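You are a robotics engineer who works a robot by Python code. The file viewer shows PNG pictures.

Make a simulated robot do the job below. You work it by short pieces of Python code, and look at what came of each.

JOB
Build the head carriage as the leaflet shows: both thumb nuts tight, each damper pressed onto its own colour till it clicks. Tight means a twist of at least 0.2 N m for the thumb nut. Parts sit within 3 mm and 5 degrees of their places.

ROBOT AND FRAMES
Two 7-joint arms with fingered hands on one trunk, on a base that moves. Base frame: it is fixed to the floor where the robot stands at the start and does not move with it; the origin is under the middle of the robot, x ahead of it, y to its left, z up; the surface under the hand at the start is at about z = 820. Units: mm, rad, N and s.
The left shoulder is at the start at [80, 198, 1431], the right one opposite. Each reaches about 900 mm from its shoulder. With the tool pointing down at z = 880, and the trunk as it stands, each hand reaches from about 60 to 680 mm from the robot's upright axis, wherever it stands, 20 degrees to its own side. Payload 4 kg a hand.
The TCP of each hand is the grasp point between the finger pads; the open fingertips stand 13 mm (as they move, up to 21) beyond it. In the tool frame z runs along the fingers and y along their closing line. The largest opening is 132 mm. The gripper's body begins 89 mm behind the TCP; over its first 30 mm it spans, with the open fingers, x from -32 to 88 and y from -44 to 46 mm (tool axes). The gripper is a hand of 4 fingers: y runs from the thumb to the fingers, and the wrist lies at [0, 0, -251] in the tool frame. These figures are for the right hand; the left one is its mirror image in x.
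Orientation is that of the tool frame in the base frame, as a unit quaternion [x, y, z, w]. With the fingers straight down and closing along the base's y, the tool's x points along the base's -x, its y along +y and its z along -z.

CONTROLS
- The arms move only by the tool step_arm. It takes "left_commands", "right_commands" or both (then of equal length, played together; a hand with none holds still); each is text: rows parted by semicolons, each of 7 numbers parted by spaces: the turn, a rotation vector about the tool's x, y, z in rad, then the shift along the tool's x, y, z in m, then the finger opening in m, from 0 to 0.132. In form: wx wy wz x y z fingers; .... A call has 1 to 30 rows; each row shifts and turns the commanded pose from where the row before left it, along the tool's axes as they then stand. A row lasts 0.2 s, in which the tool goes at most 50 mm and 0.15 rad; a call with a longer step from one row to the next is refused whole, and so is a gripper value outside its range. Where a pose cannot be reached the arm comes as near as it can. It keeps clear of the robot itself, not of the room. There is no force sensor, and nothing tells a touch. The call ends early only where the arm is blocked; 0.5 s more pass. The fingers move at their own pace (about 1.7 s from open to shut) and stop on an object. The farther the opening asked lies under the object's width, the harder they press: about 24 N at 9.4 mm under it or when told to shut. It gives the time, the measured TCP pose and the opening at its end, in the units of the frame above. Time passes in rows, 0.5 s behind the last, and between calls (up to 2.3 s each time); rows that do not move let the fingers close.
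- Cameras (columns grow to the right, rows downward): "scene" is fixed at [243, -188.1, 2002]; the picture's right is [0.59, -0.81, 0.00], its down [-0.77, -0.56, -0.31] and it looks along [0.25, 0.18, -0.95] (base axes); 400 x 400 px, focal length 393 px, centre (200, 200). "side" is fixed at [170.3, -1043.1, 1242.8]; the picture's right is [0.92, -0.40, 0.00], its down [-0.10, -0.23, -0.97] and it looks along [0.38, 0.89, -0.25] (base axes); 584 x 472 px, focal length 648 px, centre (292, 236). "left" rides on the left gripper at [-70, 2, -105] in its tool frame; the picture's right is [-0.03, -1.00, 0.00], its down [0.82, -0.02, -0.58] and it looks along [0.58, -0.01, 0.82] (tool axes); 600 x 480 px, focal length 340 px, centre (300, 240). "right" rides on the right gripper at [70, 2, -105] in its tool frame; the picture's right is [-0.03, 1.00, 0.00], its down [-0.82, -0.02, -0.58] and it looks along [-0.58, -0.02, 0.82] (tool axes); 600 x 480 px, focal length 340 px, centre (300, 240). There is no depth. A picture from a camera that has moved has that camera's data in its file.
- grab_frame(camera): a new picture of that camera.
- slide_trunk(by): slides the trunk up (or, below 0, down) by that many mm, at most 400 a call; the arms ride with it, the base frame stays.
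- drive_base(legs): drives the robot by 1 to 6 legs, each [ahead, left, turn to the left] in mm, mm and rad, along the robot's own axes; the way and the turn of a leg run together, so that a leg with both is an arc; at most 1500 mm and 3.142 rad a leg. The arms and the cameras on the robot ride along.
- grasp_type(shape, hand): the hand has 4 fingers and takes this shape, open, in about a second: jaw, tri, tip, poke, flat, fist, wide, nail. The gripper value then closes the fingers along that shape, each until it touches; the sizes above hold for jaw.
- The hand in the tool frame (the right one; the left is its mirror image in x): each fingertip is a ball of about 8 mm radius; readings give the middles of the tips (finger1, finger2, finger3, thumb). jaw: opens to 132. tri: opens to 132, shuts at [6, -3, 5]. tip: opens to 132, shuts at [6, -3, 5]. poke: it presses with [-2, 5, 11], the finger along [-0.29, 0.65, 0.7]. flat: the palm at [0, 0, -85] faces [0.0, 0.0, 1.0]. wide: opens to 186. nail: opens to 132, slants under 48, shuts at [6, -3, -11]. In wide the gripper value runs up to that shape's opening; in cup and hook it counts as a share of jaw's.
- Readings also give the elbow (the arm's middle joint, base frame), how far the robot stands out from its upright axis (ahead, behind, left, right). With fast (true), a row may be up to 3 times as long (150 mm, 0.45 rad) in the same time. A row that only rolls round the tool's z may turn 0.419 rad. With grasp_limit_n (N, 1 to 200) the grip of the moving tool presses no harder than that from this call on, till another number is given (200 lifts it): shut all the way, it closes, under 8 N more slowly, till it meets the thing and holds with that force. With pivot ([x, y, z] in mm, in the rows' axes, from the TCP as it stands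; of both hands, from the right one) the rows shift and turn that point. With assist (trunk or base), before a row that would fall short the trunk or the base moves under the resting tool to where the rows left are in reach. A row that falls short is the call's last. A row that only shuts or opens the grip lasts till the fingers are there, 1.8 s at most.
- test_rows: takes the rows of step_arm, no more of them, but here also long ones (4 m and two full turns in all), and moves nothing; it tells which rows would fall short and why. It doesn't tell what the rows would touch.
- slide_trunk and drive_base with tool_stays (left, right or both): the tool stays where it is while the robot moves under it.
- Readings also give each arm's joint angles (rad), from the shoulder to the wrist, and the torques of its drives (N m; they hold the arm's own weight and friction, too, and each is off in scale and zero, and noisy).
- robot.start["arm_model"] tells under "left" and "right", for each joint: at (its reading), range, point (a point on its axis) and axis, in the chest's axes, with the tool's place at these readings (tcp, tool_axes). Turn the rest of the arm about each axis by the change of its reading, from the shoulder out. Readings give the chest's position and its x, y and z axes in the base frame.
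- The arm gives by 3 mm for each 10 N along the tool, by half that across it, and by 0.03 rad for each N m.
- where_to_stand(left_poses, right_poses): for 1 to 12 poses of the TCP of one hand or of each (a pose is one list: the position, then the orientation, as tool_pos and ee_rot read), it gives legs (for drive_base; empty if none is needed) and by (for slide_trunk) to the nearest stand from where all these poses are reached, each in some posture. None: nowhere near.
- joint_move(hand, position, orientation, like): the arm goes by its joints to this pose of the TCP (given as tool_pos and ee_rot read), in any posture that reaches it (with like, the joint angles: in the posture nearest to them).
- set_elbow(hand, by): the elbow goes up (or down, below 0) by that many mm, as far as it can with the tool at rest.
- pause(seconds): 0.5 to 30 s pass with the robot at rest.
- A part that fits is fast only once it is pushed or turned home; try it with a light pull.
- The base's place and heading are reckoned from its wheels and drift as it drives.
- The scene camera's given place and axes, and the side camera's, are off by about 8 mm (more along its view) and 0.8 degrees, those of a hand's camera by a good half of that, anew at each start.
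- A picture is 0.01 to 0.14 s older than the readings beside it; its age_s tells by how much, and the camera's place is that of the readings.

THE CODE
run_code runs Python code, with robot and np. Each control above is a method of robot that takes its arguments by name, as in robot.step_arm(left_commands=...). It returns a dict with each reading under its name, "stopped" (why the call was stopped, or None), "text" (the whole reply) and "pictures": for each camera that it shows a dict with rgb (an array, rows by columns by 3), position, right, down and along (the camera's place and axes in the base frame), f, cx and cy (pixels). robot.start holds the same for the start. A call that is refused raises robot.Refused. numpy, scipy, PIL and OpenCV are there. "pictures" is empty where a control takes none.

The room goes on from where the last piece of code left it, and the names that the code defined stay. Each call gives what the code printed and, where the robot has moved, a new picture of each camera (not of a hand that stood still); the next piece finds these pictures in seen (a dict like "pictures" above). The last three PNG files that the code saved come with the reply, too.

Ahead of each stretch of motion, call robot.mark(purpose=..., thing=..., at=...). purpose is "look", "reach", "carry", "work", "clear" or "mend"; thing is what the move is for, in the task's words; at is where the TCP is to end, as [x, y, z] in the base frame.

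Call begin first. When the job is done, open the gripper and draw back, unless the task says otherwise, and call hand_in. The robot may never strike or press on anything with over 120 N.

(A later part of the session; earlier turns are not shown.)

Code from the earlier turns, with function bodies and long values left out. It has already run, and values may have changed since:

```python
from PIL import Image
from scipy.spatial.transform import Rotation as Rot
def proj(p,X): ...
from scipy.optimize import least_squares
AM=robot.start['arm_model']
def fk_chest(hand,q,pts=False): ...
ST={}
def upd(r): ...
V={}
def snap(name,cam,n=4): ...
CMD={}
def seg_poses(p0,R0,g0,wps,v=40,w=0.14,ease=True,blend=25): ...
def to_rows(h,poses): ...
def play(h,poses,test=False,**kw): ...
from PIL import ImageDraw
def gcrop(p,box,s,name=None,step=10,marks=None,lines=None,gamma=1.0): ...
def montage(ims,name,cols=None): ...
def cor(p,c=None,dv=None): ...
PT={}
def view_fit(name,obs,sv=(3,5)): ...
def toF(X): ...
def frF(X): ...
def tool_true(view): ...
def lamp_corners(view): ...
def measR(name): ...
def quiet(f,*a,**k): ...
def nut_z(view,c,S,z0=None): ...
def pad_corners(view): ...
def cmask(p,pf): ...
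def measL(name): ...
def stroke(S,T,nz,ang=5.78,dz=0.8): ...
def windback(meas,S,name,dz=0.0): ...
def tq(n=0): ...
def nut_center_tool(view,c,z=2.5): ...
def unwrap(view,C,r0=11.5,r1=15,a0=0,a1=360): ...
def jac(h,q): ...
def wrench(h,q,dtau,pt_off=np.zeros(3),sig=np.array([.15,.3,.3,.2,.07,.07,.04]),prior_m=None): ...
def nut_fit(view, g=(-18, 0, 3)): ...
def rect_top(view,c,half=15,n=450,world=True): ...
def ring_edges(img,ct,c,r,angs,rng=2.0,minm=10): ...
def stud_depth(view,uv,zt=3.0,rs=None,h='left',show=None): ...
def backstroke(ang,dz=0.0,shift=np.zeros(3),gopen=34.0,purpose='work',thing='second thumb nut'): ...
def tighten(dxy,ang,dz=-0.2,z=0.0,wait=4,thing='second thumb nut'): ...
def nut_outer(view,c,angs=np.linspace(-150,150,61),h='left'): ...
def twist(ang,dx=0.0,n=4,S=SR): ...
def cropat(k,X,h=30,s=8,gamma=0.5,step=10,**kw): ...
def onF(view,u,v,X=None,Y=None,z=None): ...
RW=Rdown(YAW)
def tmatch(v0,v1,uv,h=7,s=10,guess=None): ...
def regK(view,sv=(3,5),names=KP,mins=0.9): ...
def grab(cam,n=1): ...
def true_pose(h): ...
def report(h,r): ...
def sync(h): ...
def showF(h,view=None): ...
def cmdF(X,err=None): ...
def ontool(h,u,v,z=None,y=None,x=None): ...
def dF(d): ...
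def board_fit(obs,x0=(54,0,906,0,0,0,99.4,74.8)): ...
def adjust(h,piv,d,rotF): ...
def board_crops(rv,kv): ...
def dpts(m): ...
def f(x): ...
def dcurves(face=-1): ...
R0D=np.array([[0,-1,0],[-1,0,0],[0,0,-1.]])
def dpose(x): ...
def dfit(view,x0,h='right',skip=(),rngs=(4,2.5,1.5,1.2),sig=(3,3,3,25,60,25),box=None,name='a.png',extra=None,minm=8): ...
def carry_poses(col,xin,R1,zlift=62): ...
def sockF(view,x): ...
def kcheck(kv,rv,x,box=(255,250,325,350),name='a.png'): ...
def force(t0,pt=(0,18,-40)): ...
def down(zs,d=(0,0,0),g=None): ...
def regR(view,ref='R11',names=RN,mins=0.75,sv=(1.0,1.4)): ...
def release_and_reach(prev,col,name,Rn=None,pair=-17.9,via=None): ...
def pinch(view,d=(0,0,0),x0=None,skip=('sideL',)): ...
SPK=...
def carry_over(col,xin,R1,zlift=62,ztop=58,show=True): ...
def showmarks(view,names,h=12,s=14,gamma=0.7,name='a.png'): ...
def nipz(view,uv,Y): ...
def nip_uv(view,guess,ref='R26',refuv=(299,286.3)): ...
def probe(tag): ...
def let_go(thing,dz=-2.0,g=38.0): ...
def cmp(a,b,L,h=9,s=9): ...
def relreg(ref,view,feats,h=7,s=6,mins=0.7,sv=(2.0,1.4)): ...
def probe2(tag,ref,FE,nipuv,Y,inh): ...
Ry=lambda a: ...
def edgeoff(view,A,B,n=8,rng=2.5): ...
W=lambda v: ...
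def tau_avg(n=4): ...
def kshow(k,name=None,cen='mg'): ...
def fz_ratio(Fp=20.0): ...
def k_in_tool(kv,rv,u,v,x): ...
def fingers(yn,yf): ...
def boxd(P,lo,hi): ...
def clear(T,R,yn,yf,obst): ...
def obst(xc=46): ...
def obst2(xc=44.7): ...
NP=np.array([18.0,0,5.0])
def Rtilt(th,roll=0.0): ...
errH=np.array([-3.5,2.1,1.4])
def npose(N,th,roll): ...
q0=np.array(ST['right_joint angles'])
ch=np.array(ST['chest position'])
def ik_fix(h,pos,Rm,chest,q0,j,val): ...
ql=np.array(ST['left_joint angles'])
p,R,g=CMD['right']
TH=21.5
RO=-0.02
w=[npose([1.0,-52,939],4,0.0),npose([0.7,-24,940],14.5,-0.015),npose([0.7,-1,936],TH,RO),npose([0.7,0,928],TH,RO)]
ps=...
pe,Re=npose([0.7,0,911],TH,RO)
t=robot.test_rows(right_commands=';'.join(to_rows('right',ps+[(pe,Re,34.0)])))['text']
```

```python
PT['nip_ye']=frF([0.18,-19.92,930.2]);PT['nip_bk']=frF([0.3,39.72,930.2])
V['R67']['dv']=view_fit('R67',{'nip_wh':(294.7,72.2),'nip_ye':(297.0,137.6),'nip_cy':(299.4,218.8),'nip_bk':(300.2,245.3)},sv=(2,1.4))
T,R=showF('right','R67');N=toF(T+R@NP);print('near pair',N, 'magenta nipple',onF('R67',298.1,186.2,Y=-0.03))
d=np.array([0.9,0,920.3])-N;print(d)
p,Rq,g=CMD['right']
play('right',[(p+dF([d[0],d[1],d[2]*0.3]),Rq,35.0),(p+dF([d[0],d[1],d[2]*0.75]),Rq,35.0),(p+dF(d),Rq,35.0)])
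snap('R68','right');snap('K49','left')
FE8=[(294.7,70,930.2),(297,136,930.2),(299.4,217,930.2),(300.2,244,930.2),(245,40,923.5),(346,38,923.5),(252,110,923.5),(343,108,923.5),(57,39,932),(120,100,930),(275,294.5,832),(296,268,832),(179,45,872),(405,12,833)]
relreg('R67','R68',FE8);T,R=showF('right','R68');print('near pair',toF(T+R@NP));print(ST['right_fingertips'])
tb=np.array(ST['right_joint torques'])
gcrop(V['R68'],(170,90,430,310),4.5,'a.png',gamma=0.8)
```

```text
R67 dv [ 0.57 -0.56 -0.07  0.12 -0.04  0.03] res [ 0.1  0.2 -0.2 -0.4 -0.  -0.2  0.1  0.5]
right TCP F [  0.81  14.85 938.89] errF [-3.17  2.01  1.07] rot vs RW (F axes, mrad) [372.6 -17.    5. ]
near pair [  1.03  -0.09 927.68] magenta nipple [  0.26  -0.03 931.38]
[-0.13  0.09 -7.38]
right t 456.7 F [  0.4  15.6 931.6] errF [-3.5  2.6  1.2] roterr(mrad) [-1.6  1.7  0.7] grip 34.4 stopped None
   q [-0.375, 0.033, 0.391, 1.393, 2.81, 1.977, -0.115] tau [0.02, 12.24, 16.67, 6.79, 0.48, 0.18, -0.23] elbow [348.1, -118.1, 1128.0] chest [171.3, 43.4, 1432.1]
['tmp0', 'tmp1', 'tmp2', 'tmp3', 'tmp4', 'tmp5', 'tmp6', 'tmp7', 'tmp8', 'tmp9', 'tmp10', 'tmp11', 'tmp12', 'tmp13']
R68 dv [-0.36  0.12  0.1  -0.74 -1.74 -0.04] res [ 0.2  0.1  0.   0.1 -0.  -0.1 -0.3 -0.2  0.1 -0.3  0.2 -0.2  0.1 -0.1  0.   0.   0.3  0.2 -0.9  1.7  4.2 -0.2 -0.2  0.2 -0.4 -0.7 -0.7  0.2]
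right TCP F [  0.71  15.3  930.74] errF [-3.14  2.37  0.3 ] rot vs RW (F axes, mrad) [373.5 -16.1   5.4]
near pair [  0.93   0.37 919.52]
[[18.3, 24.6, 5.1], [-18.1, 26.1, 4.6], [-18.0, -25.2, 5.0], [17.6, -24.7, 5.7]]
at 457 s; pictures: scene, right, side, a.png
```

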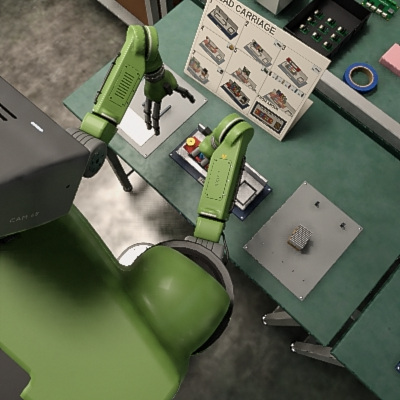

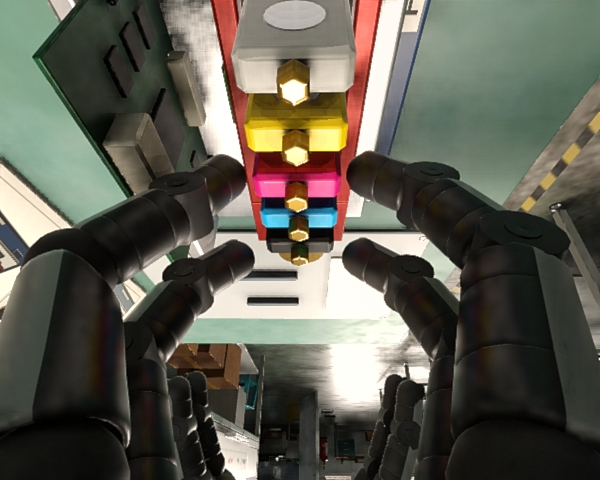

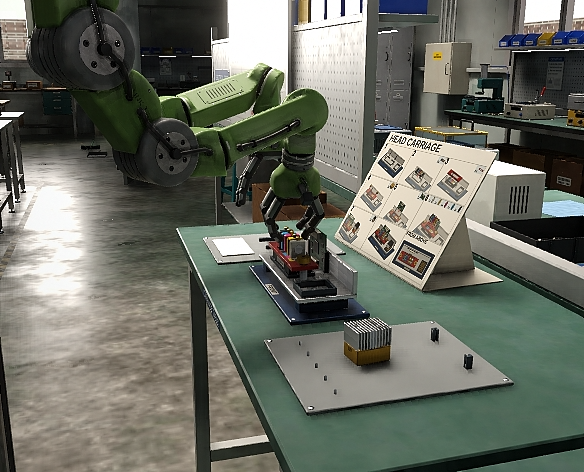

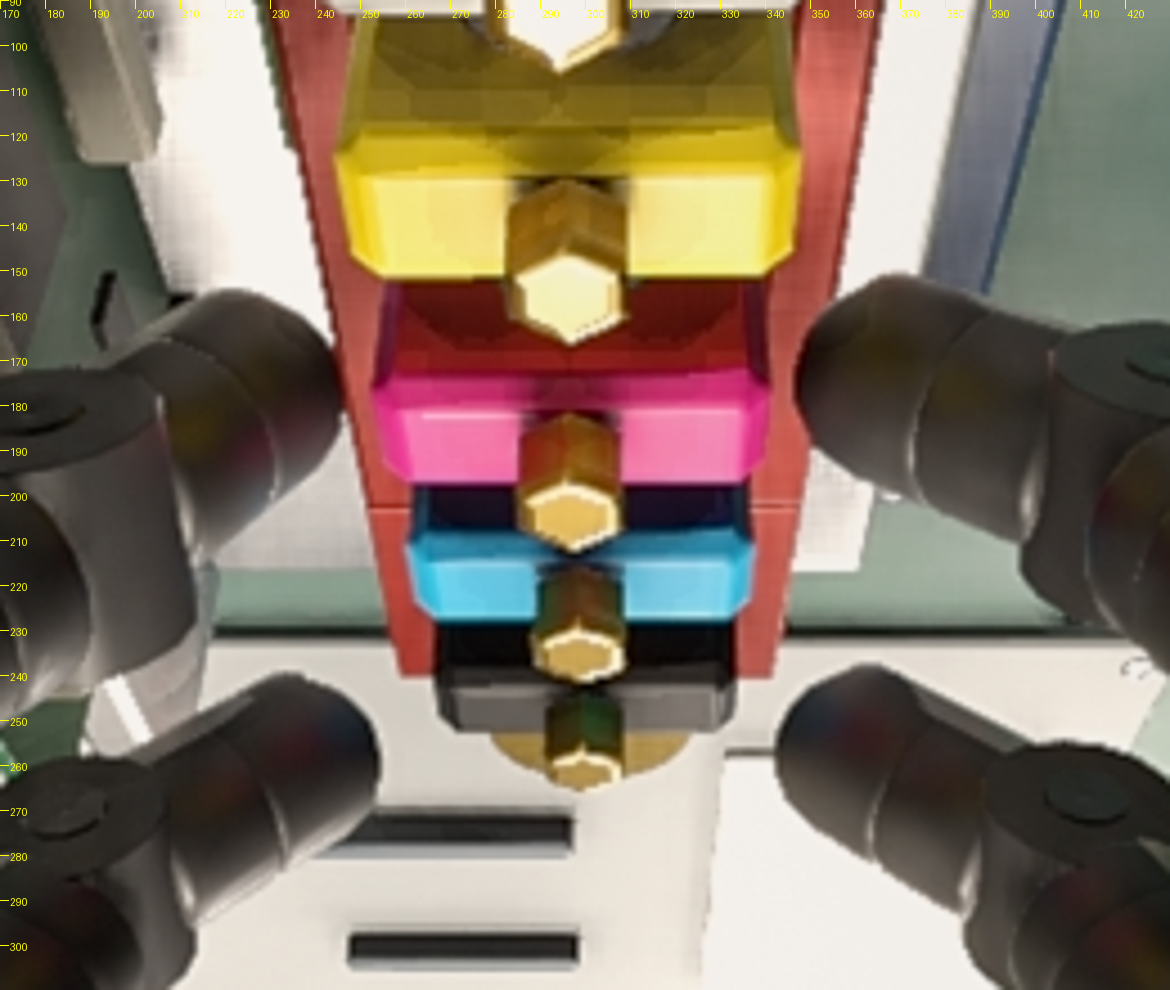

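```python
p,R,g=CMD['right']
play('right',[(p,R,22.0),(p,R,22.0),(p,R,22.0)])
r=upd(robot.pause(seconds=1.2));report('right',r)
snap('R69','right');snap('K50','left');relreg('R68','R69',[(float(u),float(v),z) for (u,v),z in [(proj(cor(V['R68']),frF(onF('R67',a,b,z=z))),z) for a,b,z in FE8]])
T,R=showF('right','R69');print('near pair',toF(T+R@NP));print(ST['right_fingertips']);force(tb)
gcrop(V['R69'],(170,90,430,310),4.5,'a.png',gamma=0.8)
gcrop(V['K50'],(230,240,370,380),6.5,'b.png',gamma=0.8)
```

```text
right t 458.2 F [  0.7  15.5 931.8] errF [-3.2  2.6  1.4] roterr(mrad) [-1.6  1.7  0.7] grip 23.0 stopped None
   q [-0.375, 0.033, 0.391, 1.395, 2.81, 1.977, -0.115] tau [-0.65, 12.21, 16.89, 7.51, 0.4, 0.11, -0.12] elbow [348.1, -118.1, 1128.0] chest [171.5, 43.4, 1432.1]
right t 459.4 F [  0.5  15.5 931.9] errF [-3.4  2.5  1.5] roterr(mrad) [-1.6  1.7  0.7] grip 23.0 stopped None
   q [-0.375, 0.033, 0.391, 1.395, 2.81, 1.977, -0.115] tau [-0.42, 12.61, 16.94, 6.61, 0.47, 0.04, -0.23] elbow [348.1, -118.1, 1128.0] chest [171.3, 43.4, 1432.1]
['tmp0', 'tmp1', 'tmp2', 'tmp3', 'tmp4', 'tmp5', 'tmp6', 'tmp7', 'tmp8', 'tmp9', 'tmp10', 'tmp11', 'tmp12', 'tmp13']
R69 dv [-0.24  0.08  0.06 -0.16 -0.62  0.51] res [ 0.1 -0.1  0.   0.1  0.1 -0.   0.  -0.1 -0.1 -0.2  0.2 -0.2 -0.  -0.  -0.   0.8 -0.1  0.1  0.2 -0.2  2.4 -0.1 -0.2 -0.  -0.3  0.2 -0.3 -0. ]
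right TCP F [  0.78  15.21 931.05] errF [-3.07  2.28  0.61] rot vs RW (F axes, mrad) [374.  -15.6   5.5]
near pair [  1.     0.28 919.82]
[[17.4, 21.7, 5.6], [-18.3, 13.4, 3.3], [-18.0, -13.2, 3.4], [17.5, -20.8, 6.5]]
force on the world (F axes) [ 0.7  1.5 -0.8] moments [-0.15 -0.01 -0.  ]
at 459 s; pictures: scene, right, side, a.png, b.png
```

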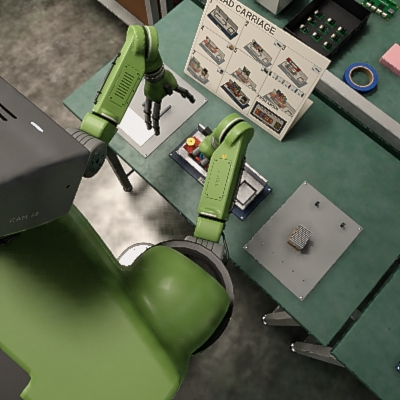

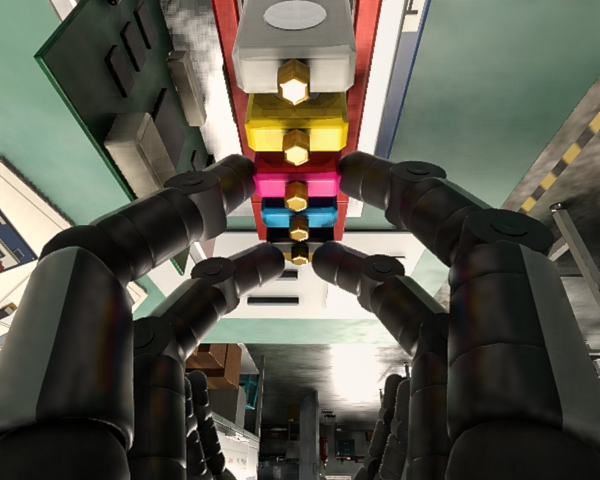

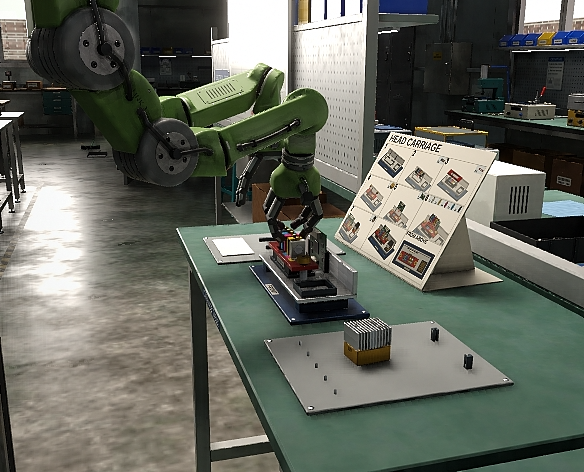

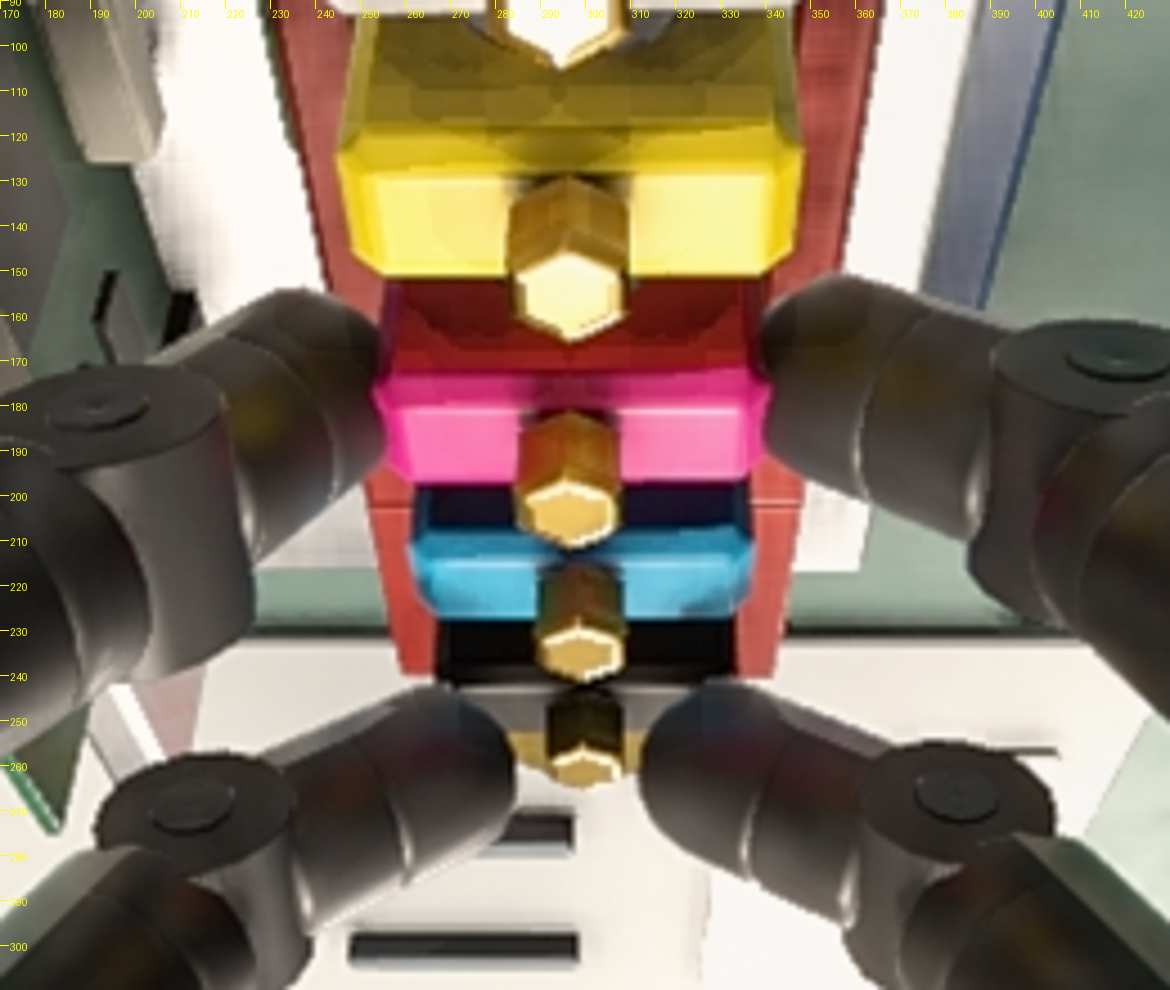

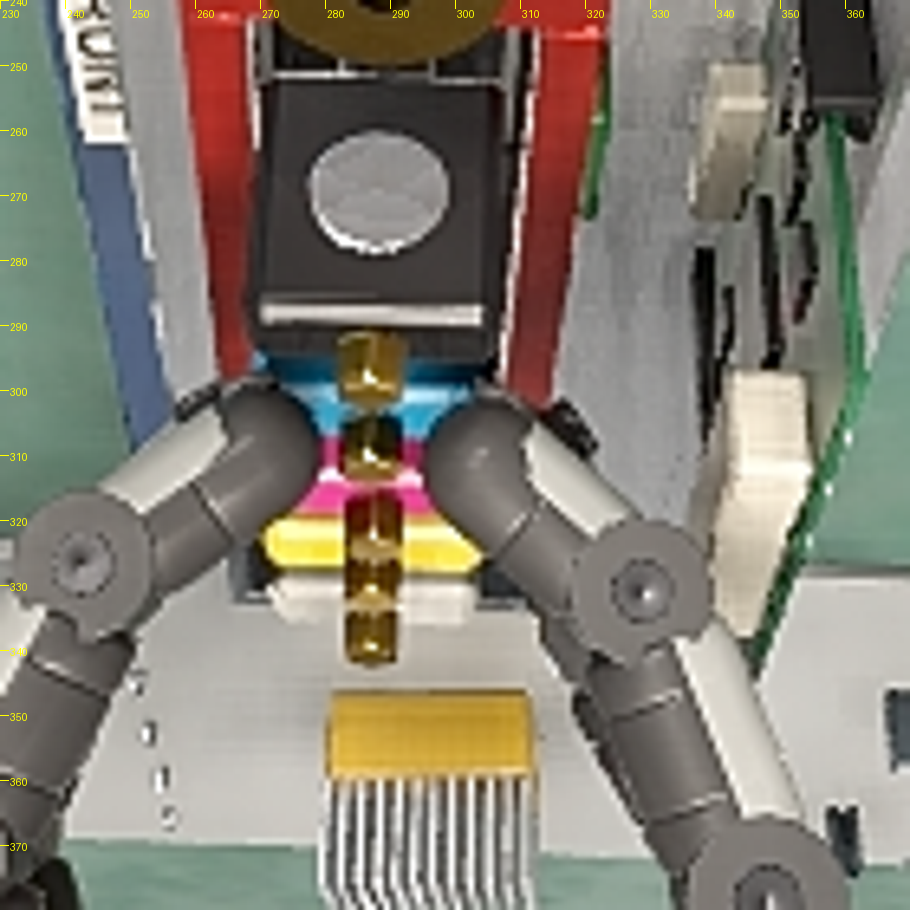

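```python
tb=(tb+np.array(ST['right_joint torques']))/2
z69=CMD['right'][0][2]
down([-2.5,-7,-11,-13])
snap('R70','right');snap('K51','left');force(tb);print(ST['right_fingertips'])
FE9=[(float(u),float(v),z) for (u,v),z in [(proj(cor(V['R68']),frF(onF('R67',a,b,z=z))),z) for a,b,z in FE8]]
FE9=[f for i,f in enumerate(FE9) if i not in(9,10)]
relreg('R69','R70',[f for i,f in enumerate(FE9) if i not in(2,3)])
T,R=showF('right','R70');T0,R0=tool_true('R69');s69=R0.T@(frF([0.24,-0.03,881.2])-T0);print('socket now',toF(T+R@s69))
cmp('R69','R70',[('nip',(296.5,200)),('tl',(262,181)),('tr',(331,180))],7,5)
montage([gcrop(V[k],(230,90,370,280),5,gamma=0.8) for k in('R69','R70')],'a.png')
kshow('K51','b.png')
```

```text
right t 460.7 F [  0.4  15.5 945.6] errF [-3.5  2.5  2.2] roterr(mrad) [-1.4  1.5  2. ] grip 23.5 stopped None
   q [-0.375, 0.024, 0.417, 1.414, 2.782, 2.03, -0.131] tau [-0.47, 12.62, 16.81, 6.94, 0.35, 0.21, -0.24] elbow [347.8, -115.8, 1128.3] chest [171.4, 43.4, 1432.1]
force on the world (F axes) [-0.7 -0.2  0.9] moments [-0.2  -0.09 -0.02]
[[18.7, 22.4, 6.3], [-18.1, 13.7, 2.8], [-18.0, -14.7, 2.8], [18.2, -20.4, 5.7]]
['tmp0', 'tmp1', 'tmp2', 'tmp3', 'tmp4', 'tmp5', 'tmp7', 'tmp8']
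R70 dv [-0.47  1.03 -1.08  0.65  0.57  0.79] res [ 0.1  0.  -0.   0.2 -0.7  0.5 -0.2 -0.1  0.1 -0.1  0.1 -0.2  0.1  0.6  1.1 -0.3]
right TCP F [  0.3   15.09 944.01] errF [-3.55  2.16  0.57] rot vs RW (F axes, mrad) [371.  -16.7   6.1]
socket now [ -0.17  -0.3  894.2 ]
nip [ 1.28 -0.13] 0.99 | tl [0.84 0.1 ] 0.99 | tr [ 1.03 -0.12] 0.99 |
at 461 s; pictures: scene, right, side, a.png, b.png
```

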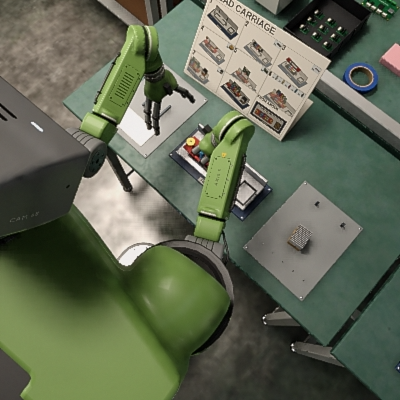

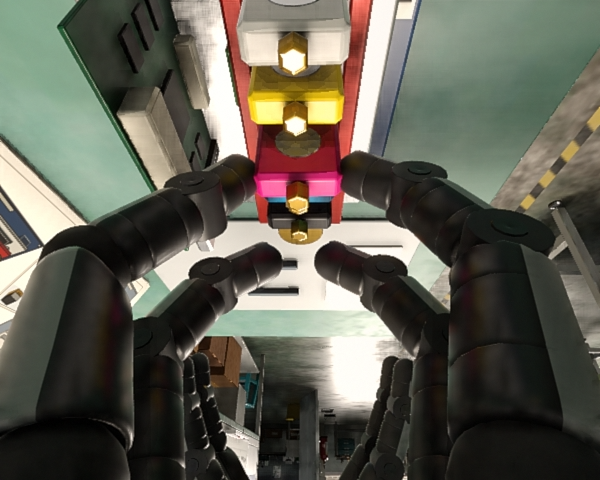

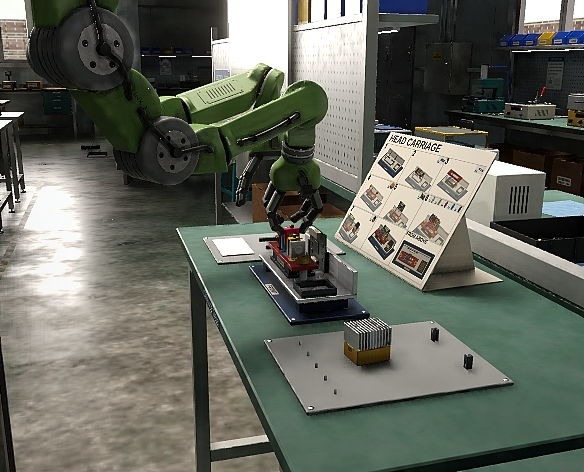

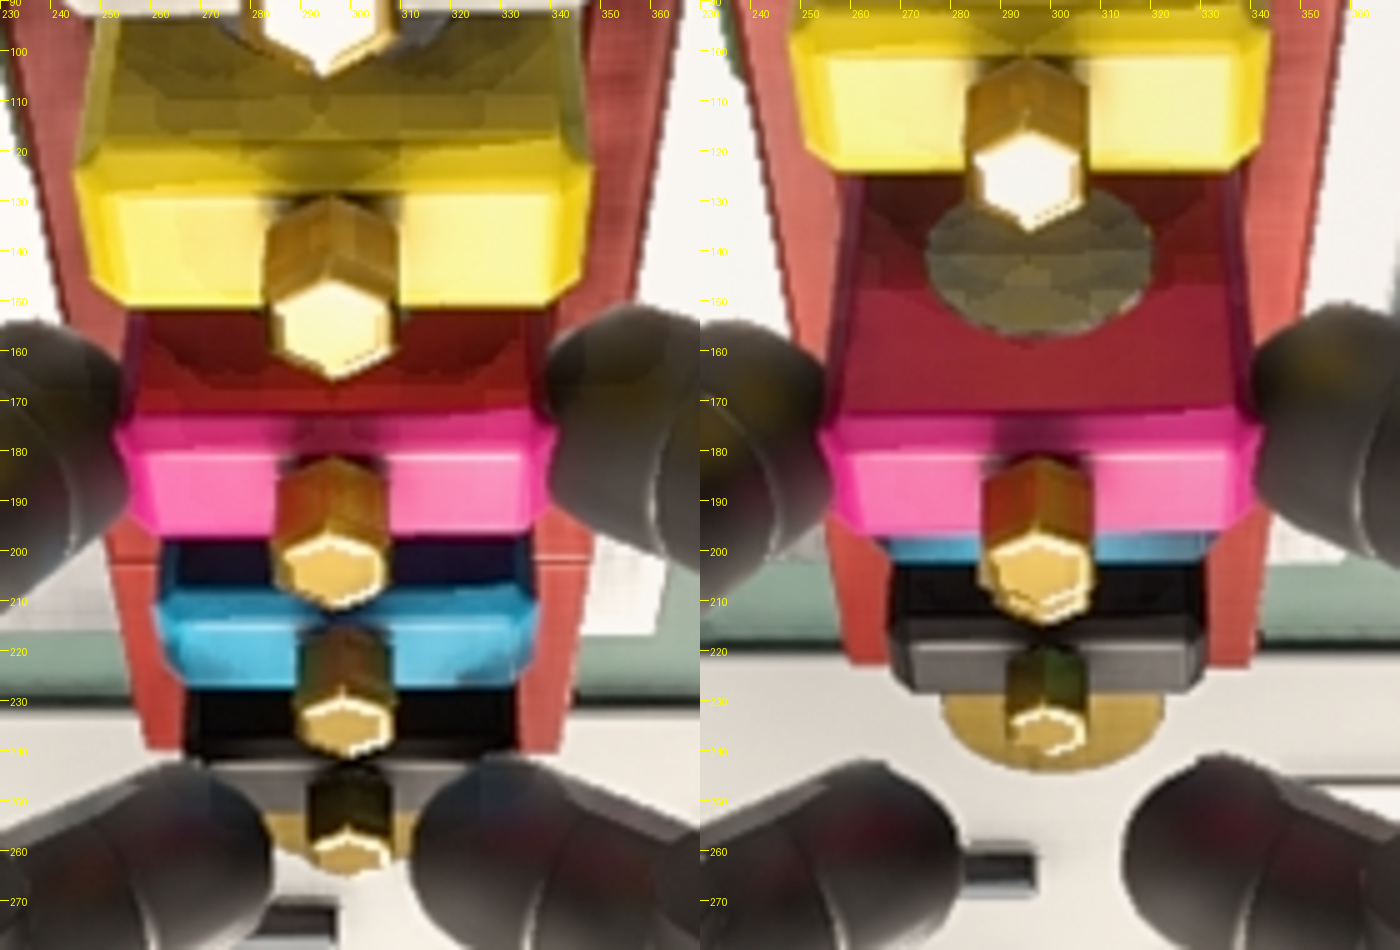

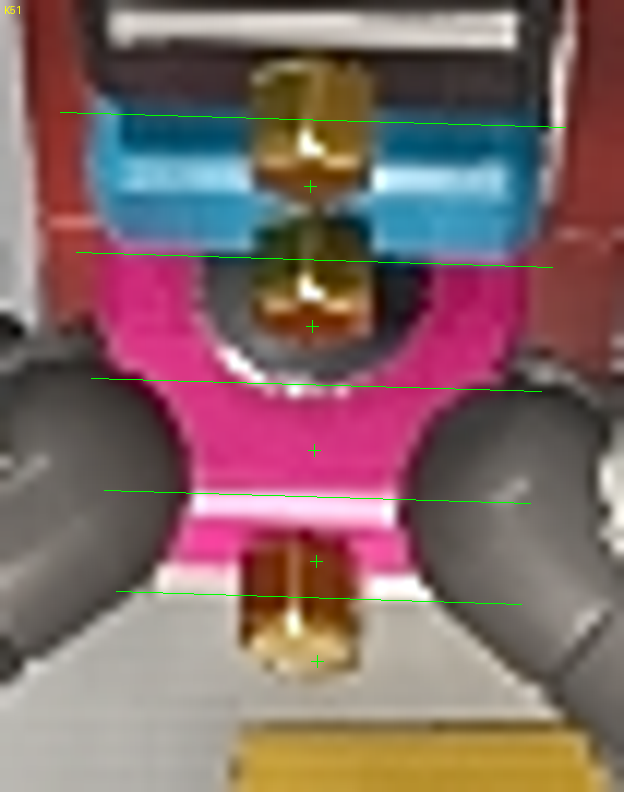

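```python
robot.mark(purpose='work',thing='magenta damper',at=[float(x) for x in frF([0.9,15.2,929.8])])
down([2,5.5,8.7,10.5],d=(0.4,0.1,0))
snap('R71','right');force(tb)
relreg('R69','R71',FE9)
T,R=showF('right','R71');print('socket now',toF(T+R@s69))
cmp('R69','R71',[('nip',(296.5,200)),('tl',(262,181)),('tr',(331,180))],7,5)
```

```text
right t 462.0 F [  1.2  14.5 934.7] errF [-3.   1.4  1.8] roterr(mrad) [-1.6  1.7  0.7] grip 22.2 stopped None
   q [-0.374, 0.031, 0.398, 1.398, 2.803, 1.991, -0.12] tau [-0.57, 12.88, 17.0, 7.01, 0.45, 0.03, -0.21] elbow [348.3, -118.9, 1124.5] chest [171.3, 43.3, 1432.1]
force on the world (F axes) [0.1 0.9 0.2] moments [-0.16 -0.09 -0.05]
['tmp0', 'tmp1', 'tmp2', 'tmp3', 'tmp4', 'tmp5', 'tmp6', 'tmp7', 'tmp9', 'tmp10', 'tmp11']
R71 dv [-1.03  0.55  0.37  0.43  0.48  1.34] res [ 0.  -0.  -0.1  0.1 -0.1  0.   0.  -0.  -0.1  0.2 -0.1 -0.3  0.1 -0.2  0.1 -0.   0.4 -0.2 -0.   0.4  0.3  0.2]
right TCP F [  0.91  14.56 934.15] errF [-3.34  1.53  1.22] rot vs RW (F axes, mrad) [373.8 -17.    5.5]
socket now [  0.44  -0.69 884.3 ]
nip [ 0.64 -0.28] 0.98 | tl [ 0.53 -0.17] 0.98 | tr [ 0.65 -0.14] 0.99 |
at 462 s; pictures: scene, right, side
```

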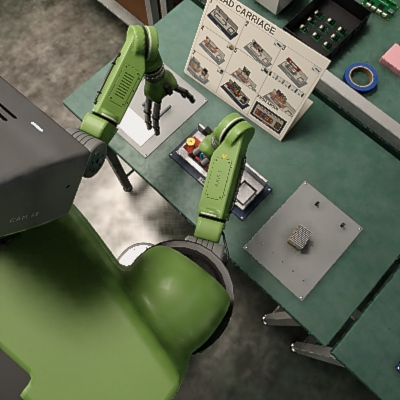

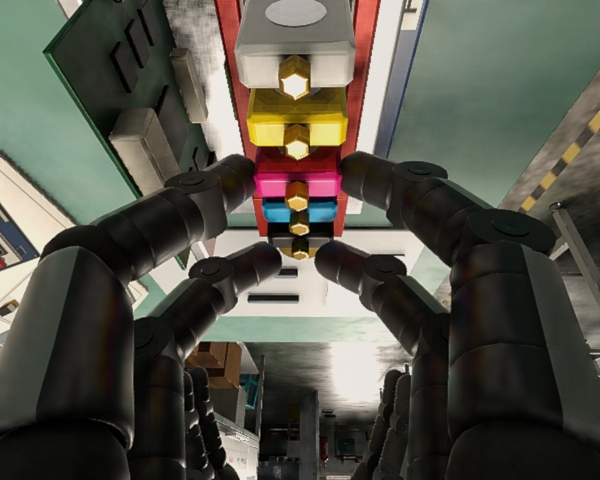

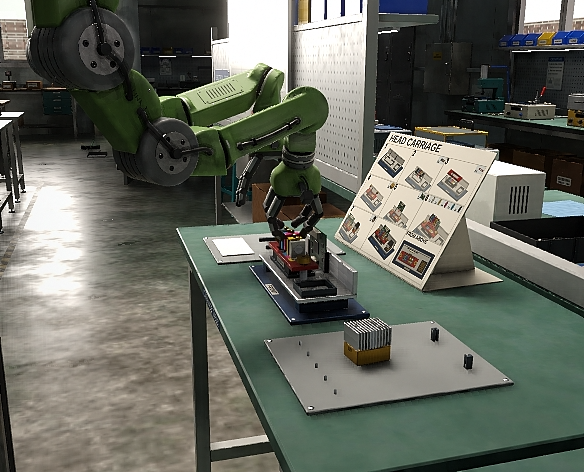

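```python
tb=(2*tb+np.array(ST['right_joint torques']))/3
p,R,g=CMD['right'];p71=p.copy()
play('right',[(p+dF([0,y,-z]),R,g) for y,z in[(0.4,2.3),(0.5,4.8),(0.8,7.5),(1.1,9.8),(1.2,10.8),(1.2,10.8)]])
probe2('R72','R69',FE9,(296.5,203.5),-0.03,('R71',(297.1,203.2)));print(ST['right_fingertips'])
tpress=np.array(ST['right_joint torques'])
snap('K52','left');kshow('K52','b.png')
montage([gcrop(V[k],(230,110,370,300),5,gamma=0.8) for k in('R69','R72')],'a.png')
```

```text
right t 463.8 F [  2.2  14.6 929.1] errF [-2.   0.3  7. ] roterr(mrad) [1.4 1.3 2. ] grip 24.1 stopped None
   q [-0.374, 0.04, 0.382, 1.382, 2.822, 1.958, -0.11] tau [-0.85, 7.77, 9.89, 2.94, -0.42, -0.29, -0.17] elbow [348.3, -118.9, 1124.5] chest [167.8, 42.3, 1432.8]
cmd 922.14 tcp 928.37 nipple z 930.32 (ref 931.48) F [  1.2   2.6 -14. ] in hand [2.64 3.9 ] TCP F [  1.5  15.3 928.4]
[[18.9, 22.1, 5.3], [-17.8, 12.6, 2.8], [-18.3, -15.5, 3.8], [17.6, -18.8, 5.1]]
at 464 s; pictures: scene, right, side, b.png, a.png
```

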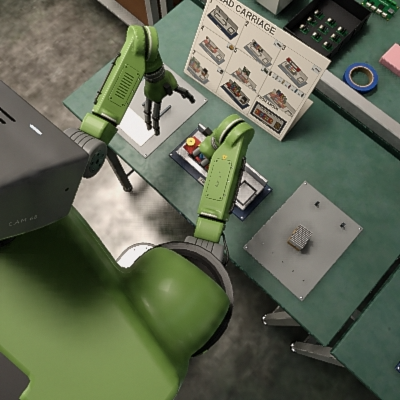

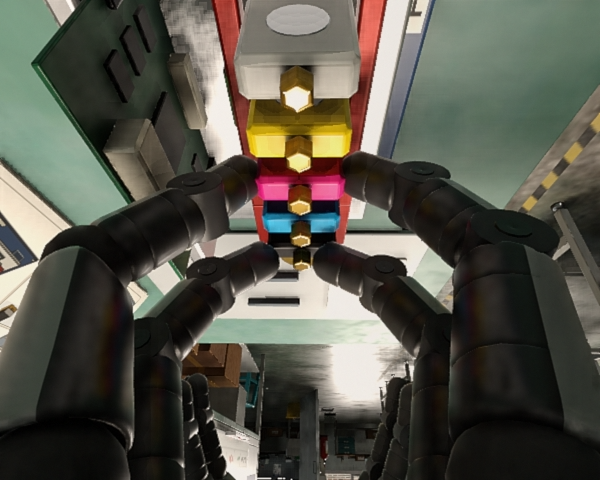

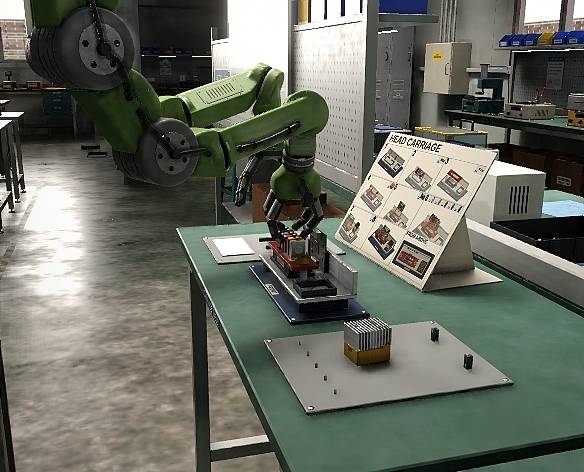

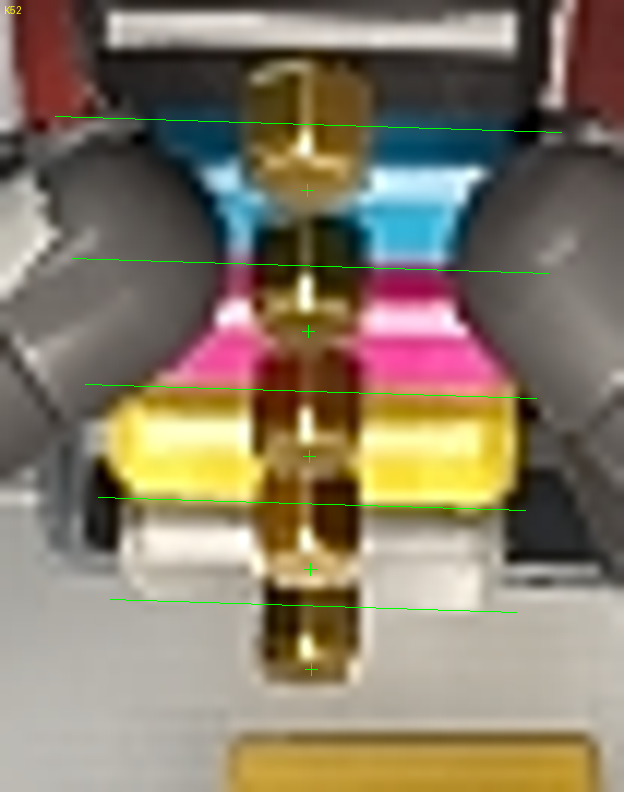

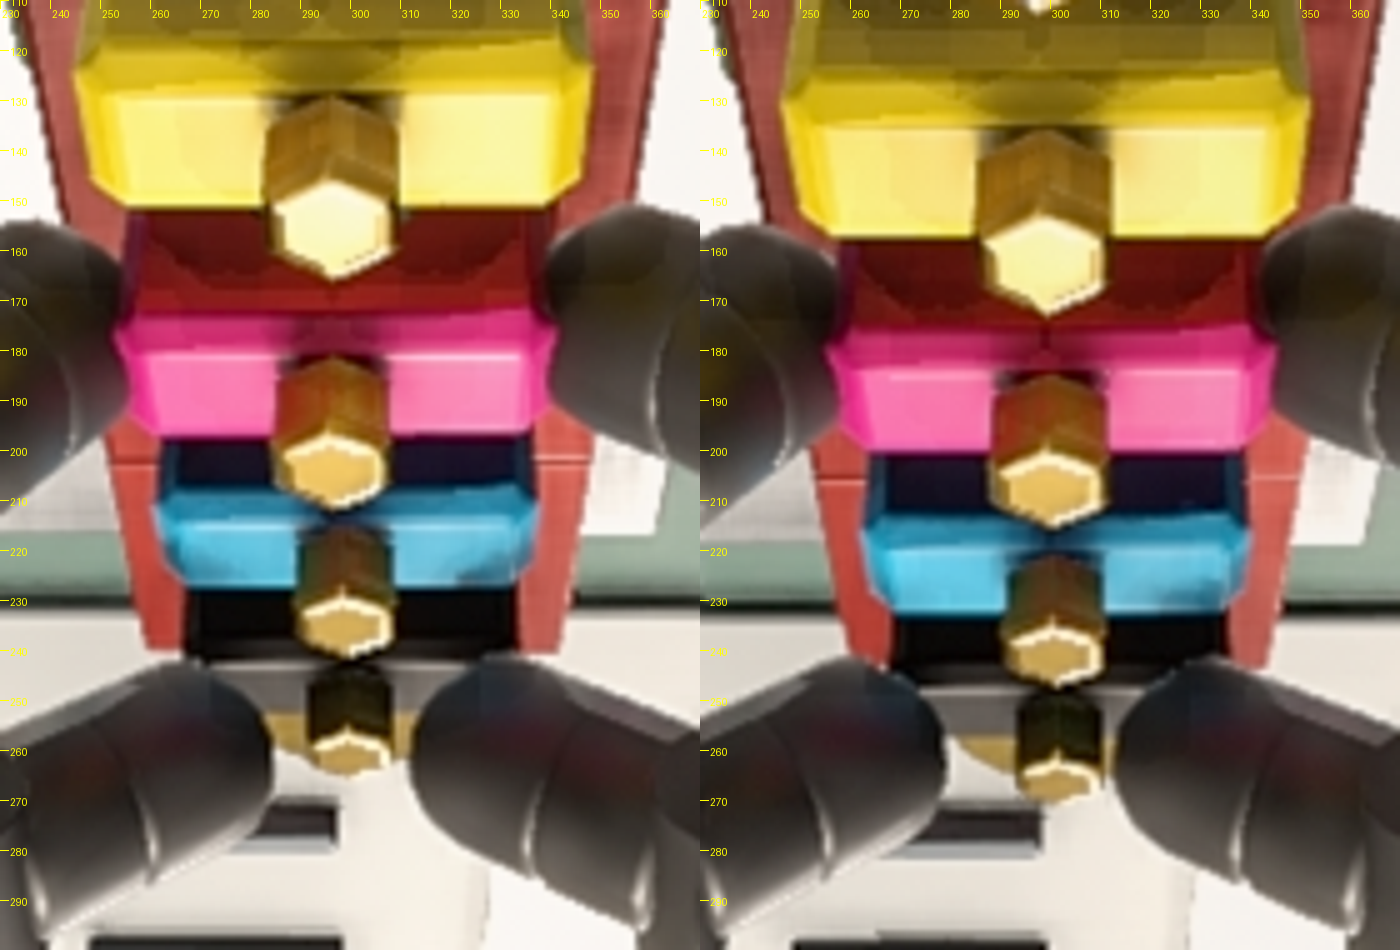

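```python
p,R,g=CMD['right']
play('right',[(p+dF([0,y,z]),R,g) for y,z in[(-0.3,2.5),(-0.6,5.2),(-0.8,6.7),(-0.8,6.7),(-0.8,6.7)]])
probe2('R73','R69',FE9,(296.5,203.5),-0.03,('R71',(297.1,203.2)));fz_ratio(17)
```

```text
right t 465.3 F [  1.7  15.3 930.9] errF [-2.5  1.9  2.1] roterr(mrad) [-0.2  3.1  0.9] grip 22.3 stopped None
   q [-0.375, 0.037, 0.387, 1.389, 2.813, 1.97, -0.112] tau [-1.37, 12.07, 16.11, 6.46, 0.41, 0.24, -0.14] elbow [348.3, -118.9, 1124.5] chest [170.9, 42.3, 1434.5]
cmd 928.84 tcp 929.69 nipple z 930.23 (ref 931.48) F [-1.   1.7 -1.3] in hand [2.59 0.33] TCP F [  1.5  15.3 929.7]
pull by ratio -1.8 N [-0.51 -0.76 -0.34]
at 465 s; pictures: scene, side
```

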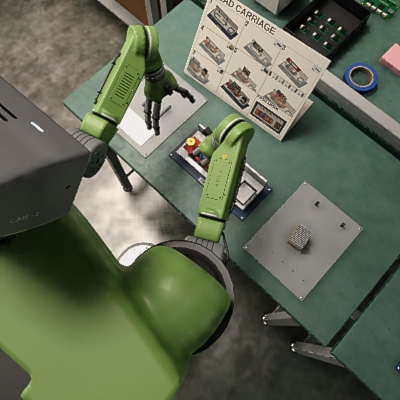

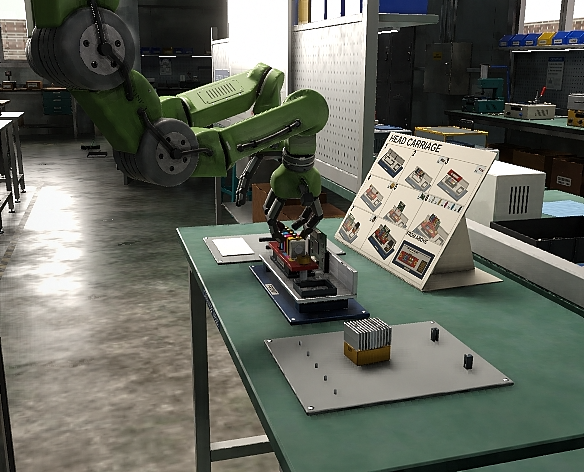

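```python
p,R,g=CMD['right']
play('right',[(p+dF([x,-0.1,z]),R,g) for x,z in[(-0.3,1.0),(-0.4,1.7),(-0.4,1.7)]])
probe2('R74','R69',FE9,(296.5,203.5),-0.03,('R71',(297.1,203.2)));fz_ratio(17)
```

```text
right t 466.4 F [  1.   15.5 932.2] errF [-2.9  2.2  1.7] roterr(mrad) [-1.2  4.2  2.5] grip 22.7 stopped None
   q [-0.375, 0.033, 0.391, 1.393, 2.812, 1.976, -0.113] tau [-1.44, 13.49, 17.53, 7.12, 0.82, 0.25, -0.11] elbow [347.5, -117.8, 1124.9] chest [171.1, 42.2, 1434.5]
cmd 930.54 tcp 930.83 nipple z 930.33 (ref 931.48) F [-0.5  2.5  0.7] in hand [ 1.09 -1.99] TCP F [  1.   15.3 930.8]
pull by ratio 2.0 N [0.91 0.66 0.32]
at 466 s; pictures: scene, side
```

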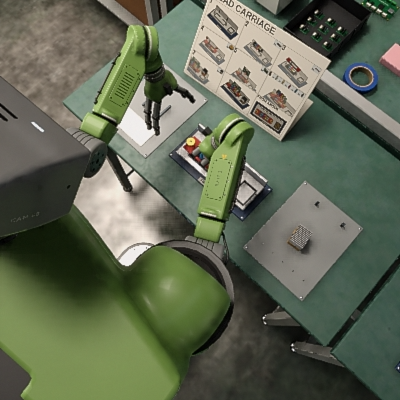

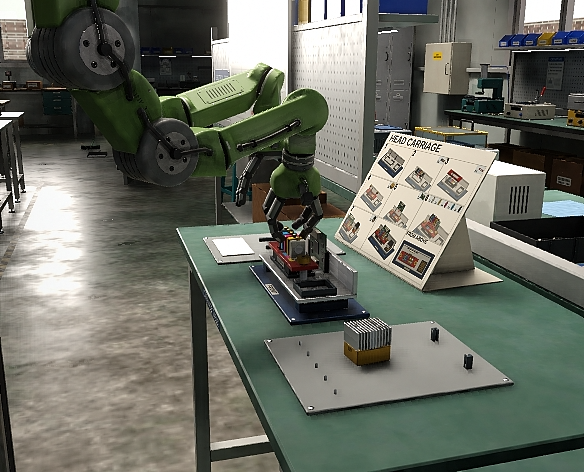

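```python
p,R,g=CMD['right'];robot.mark(purpose='clear',thing='magenta damper',at=[float(x) for x in p+dF(errH)+[0,0,30]])
play('right',[(p+[0,0,-0.8],R,22.0),(p+[0,0,-0.8],R,34.5)])
probe2('R75','R69',FE9,(296.5,203.5),-0.03,('R71',(297.1,203.2)));print(ST['right_fingertips'])
snap('K53','left');kshow('K53','b.png')
cr=cor(V['R75']);Ls=[]
for k in SPK: Ls+=[proj(cr,frF([0.25,SPK[k][1],880])+P@(RW@R0D).T) for n,P in dcurves(-1).items() if n[:2] in('tf','to','tn')]
gcrop(V['R75'],(215,40,385,290),4.5,'a.png',gamma=0.8,lines=Ls,marks=proj(cr,np.array([frF([0.2,SPK[n][1],930.2]) for n in SPK])))
```

```text
right t 468.0 F [  0.5  15.8 930.4] errF [-3.3  2.5  0.7] roterr(mrad) [-0.2  3.1  0.9] grip 35.5 stopped None
   q [-0.375, 0.035, 0.391, 1.391, 2.812, 1.974, -0.113] tau [-0.24, 12.26, 16.9, 6.19, 0.38, 0.24, -0.14] elbow [349.1, -116.0, 1128.8] chest [171.0, 42.6, 1434.5]
cmd 929.74 tcp 930.26 nipple z 930.24 (ref 931.48) F [-0.2 -0.3 -0.4] in hand [ 2.12 -1.09] TCP F [  1.3  15.4 930.3]
[[17.7, 25.8, 5.6], [-17.4, 25.7, 4.9], [-17.8, -23.6, 4.9], [19.0, -25.6, 5.4]]
at 468 s; pictures: scene, right, side, b.png, a.png
```

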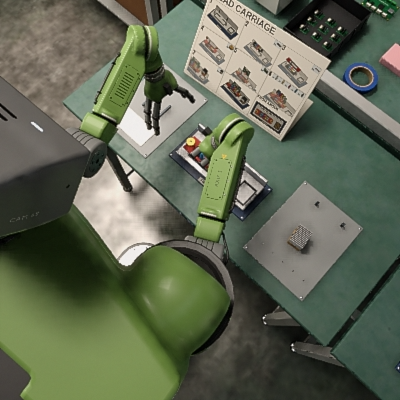

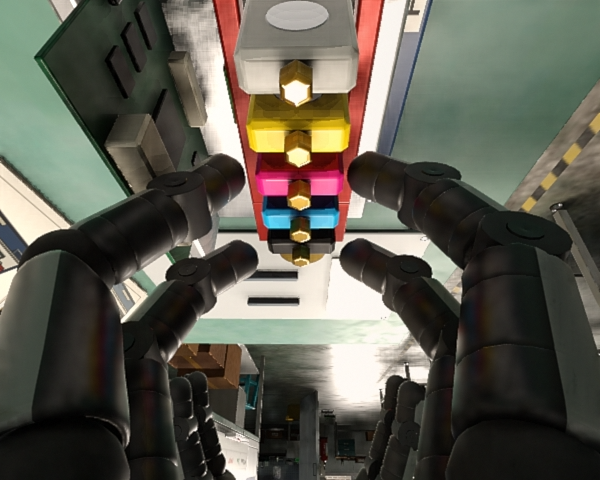

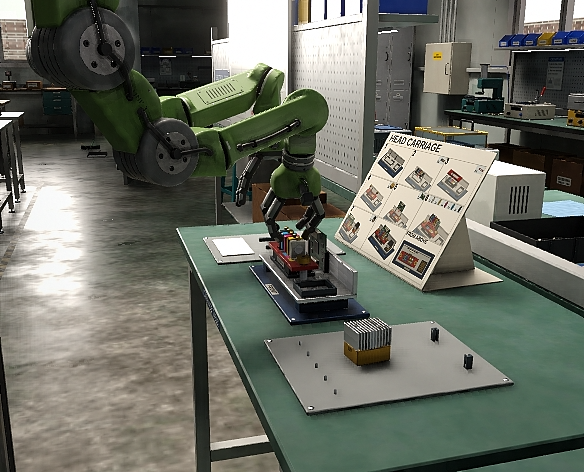

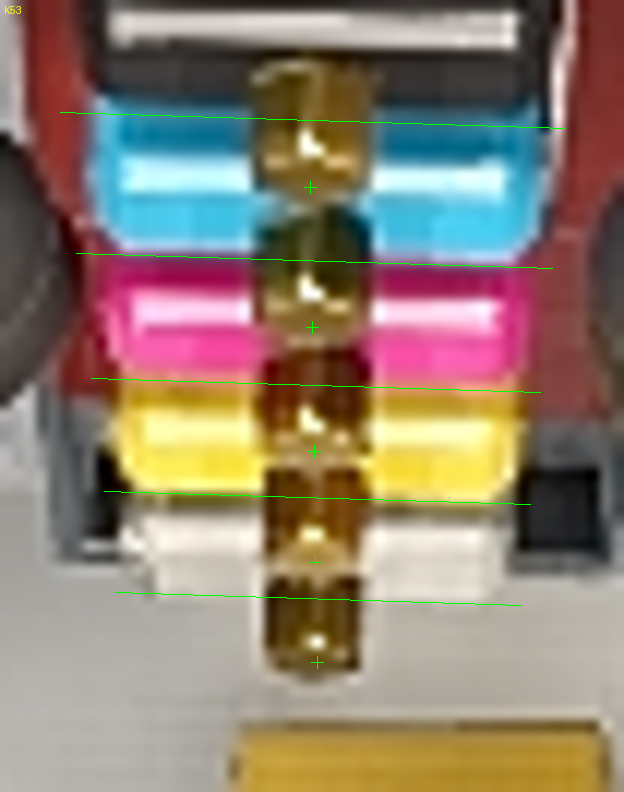

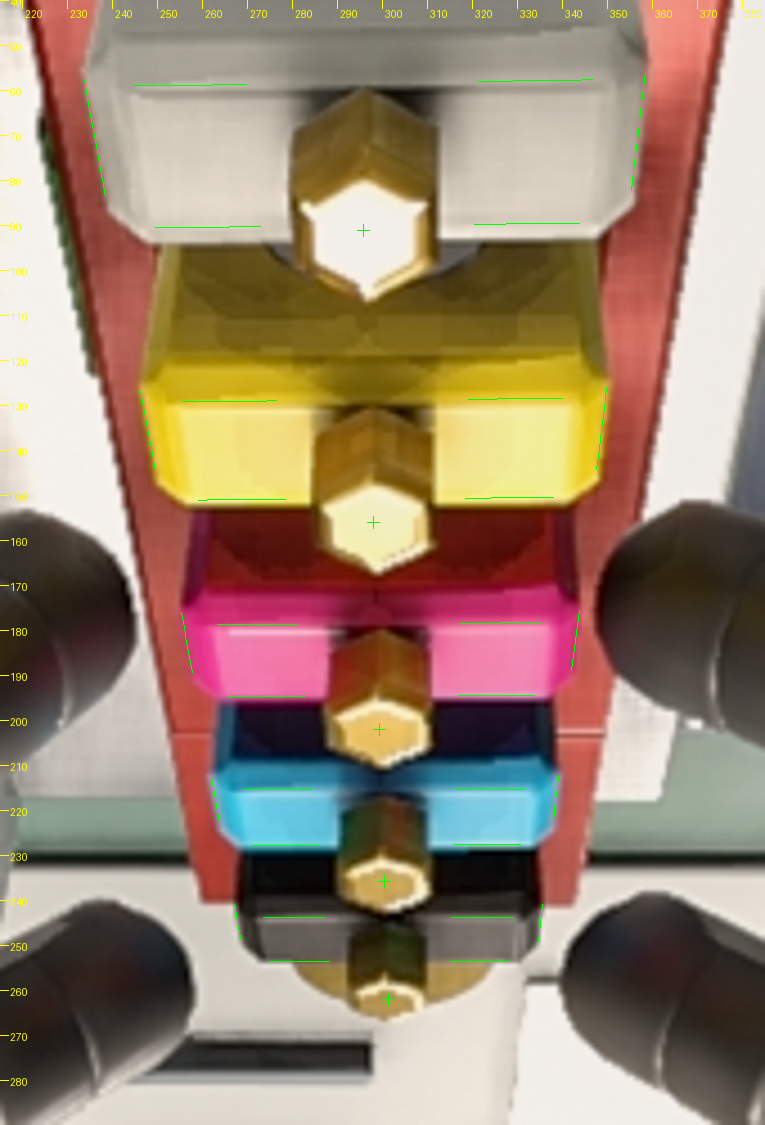

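```python
def thumbs(keys,name,cols=5,w=360):
    ims=[]
    for k in keys:
        im=Image.fromarray(V[k]['rgb']);im=im.resize((w,int(w*im.height/im.width)));ImageDraw.Draw(im).text((4,4),k,fill=(255,255,0));ims.append(im)
    montage(ims,name,cols)
thumbs(['R0','R1','R2','R3','R4','R24','R29','R48','R49','R57','M0','M1','M2','M3','M4','M8','M9','M10','M12','M13'],'a.png')
thumbs(['L0','L1','L2','L3','Q0','Q1','Q2','Q3','Q4','Q5','Q6','Q7','Q8','P0','P1','NR0','NR3','M5','M6','M7'],'b.png')
```

```text
at 468 s; pictures: a.png, b.png
```

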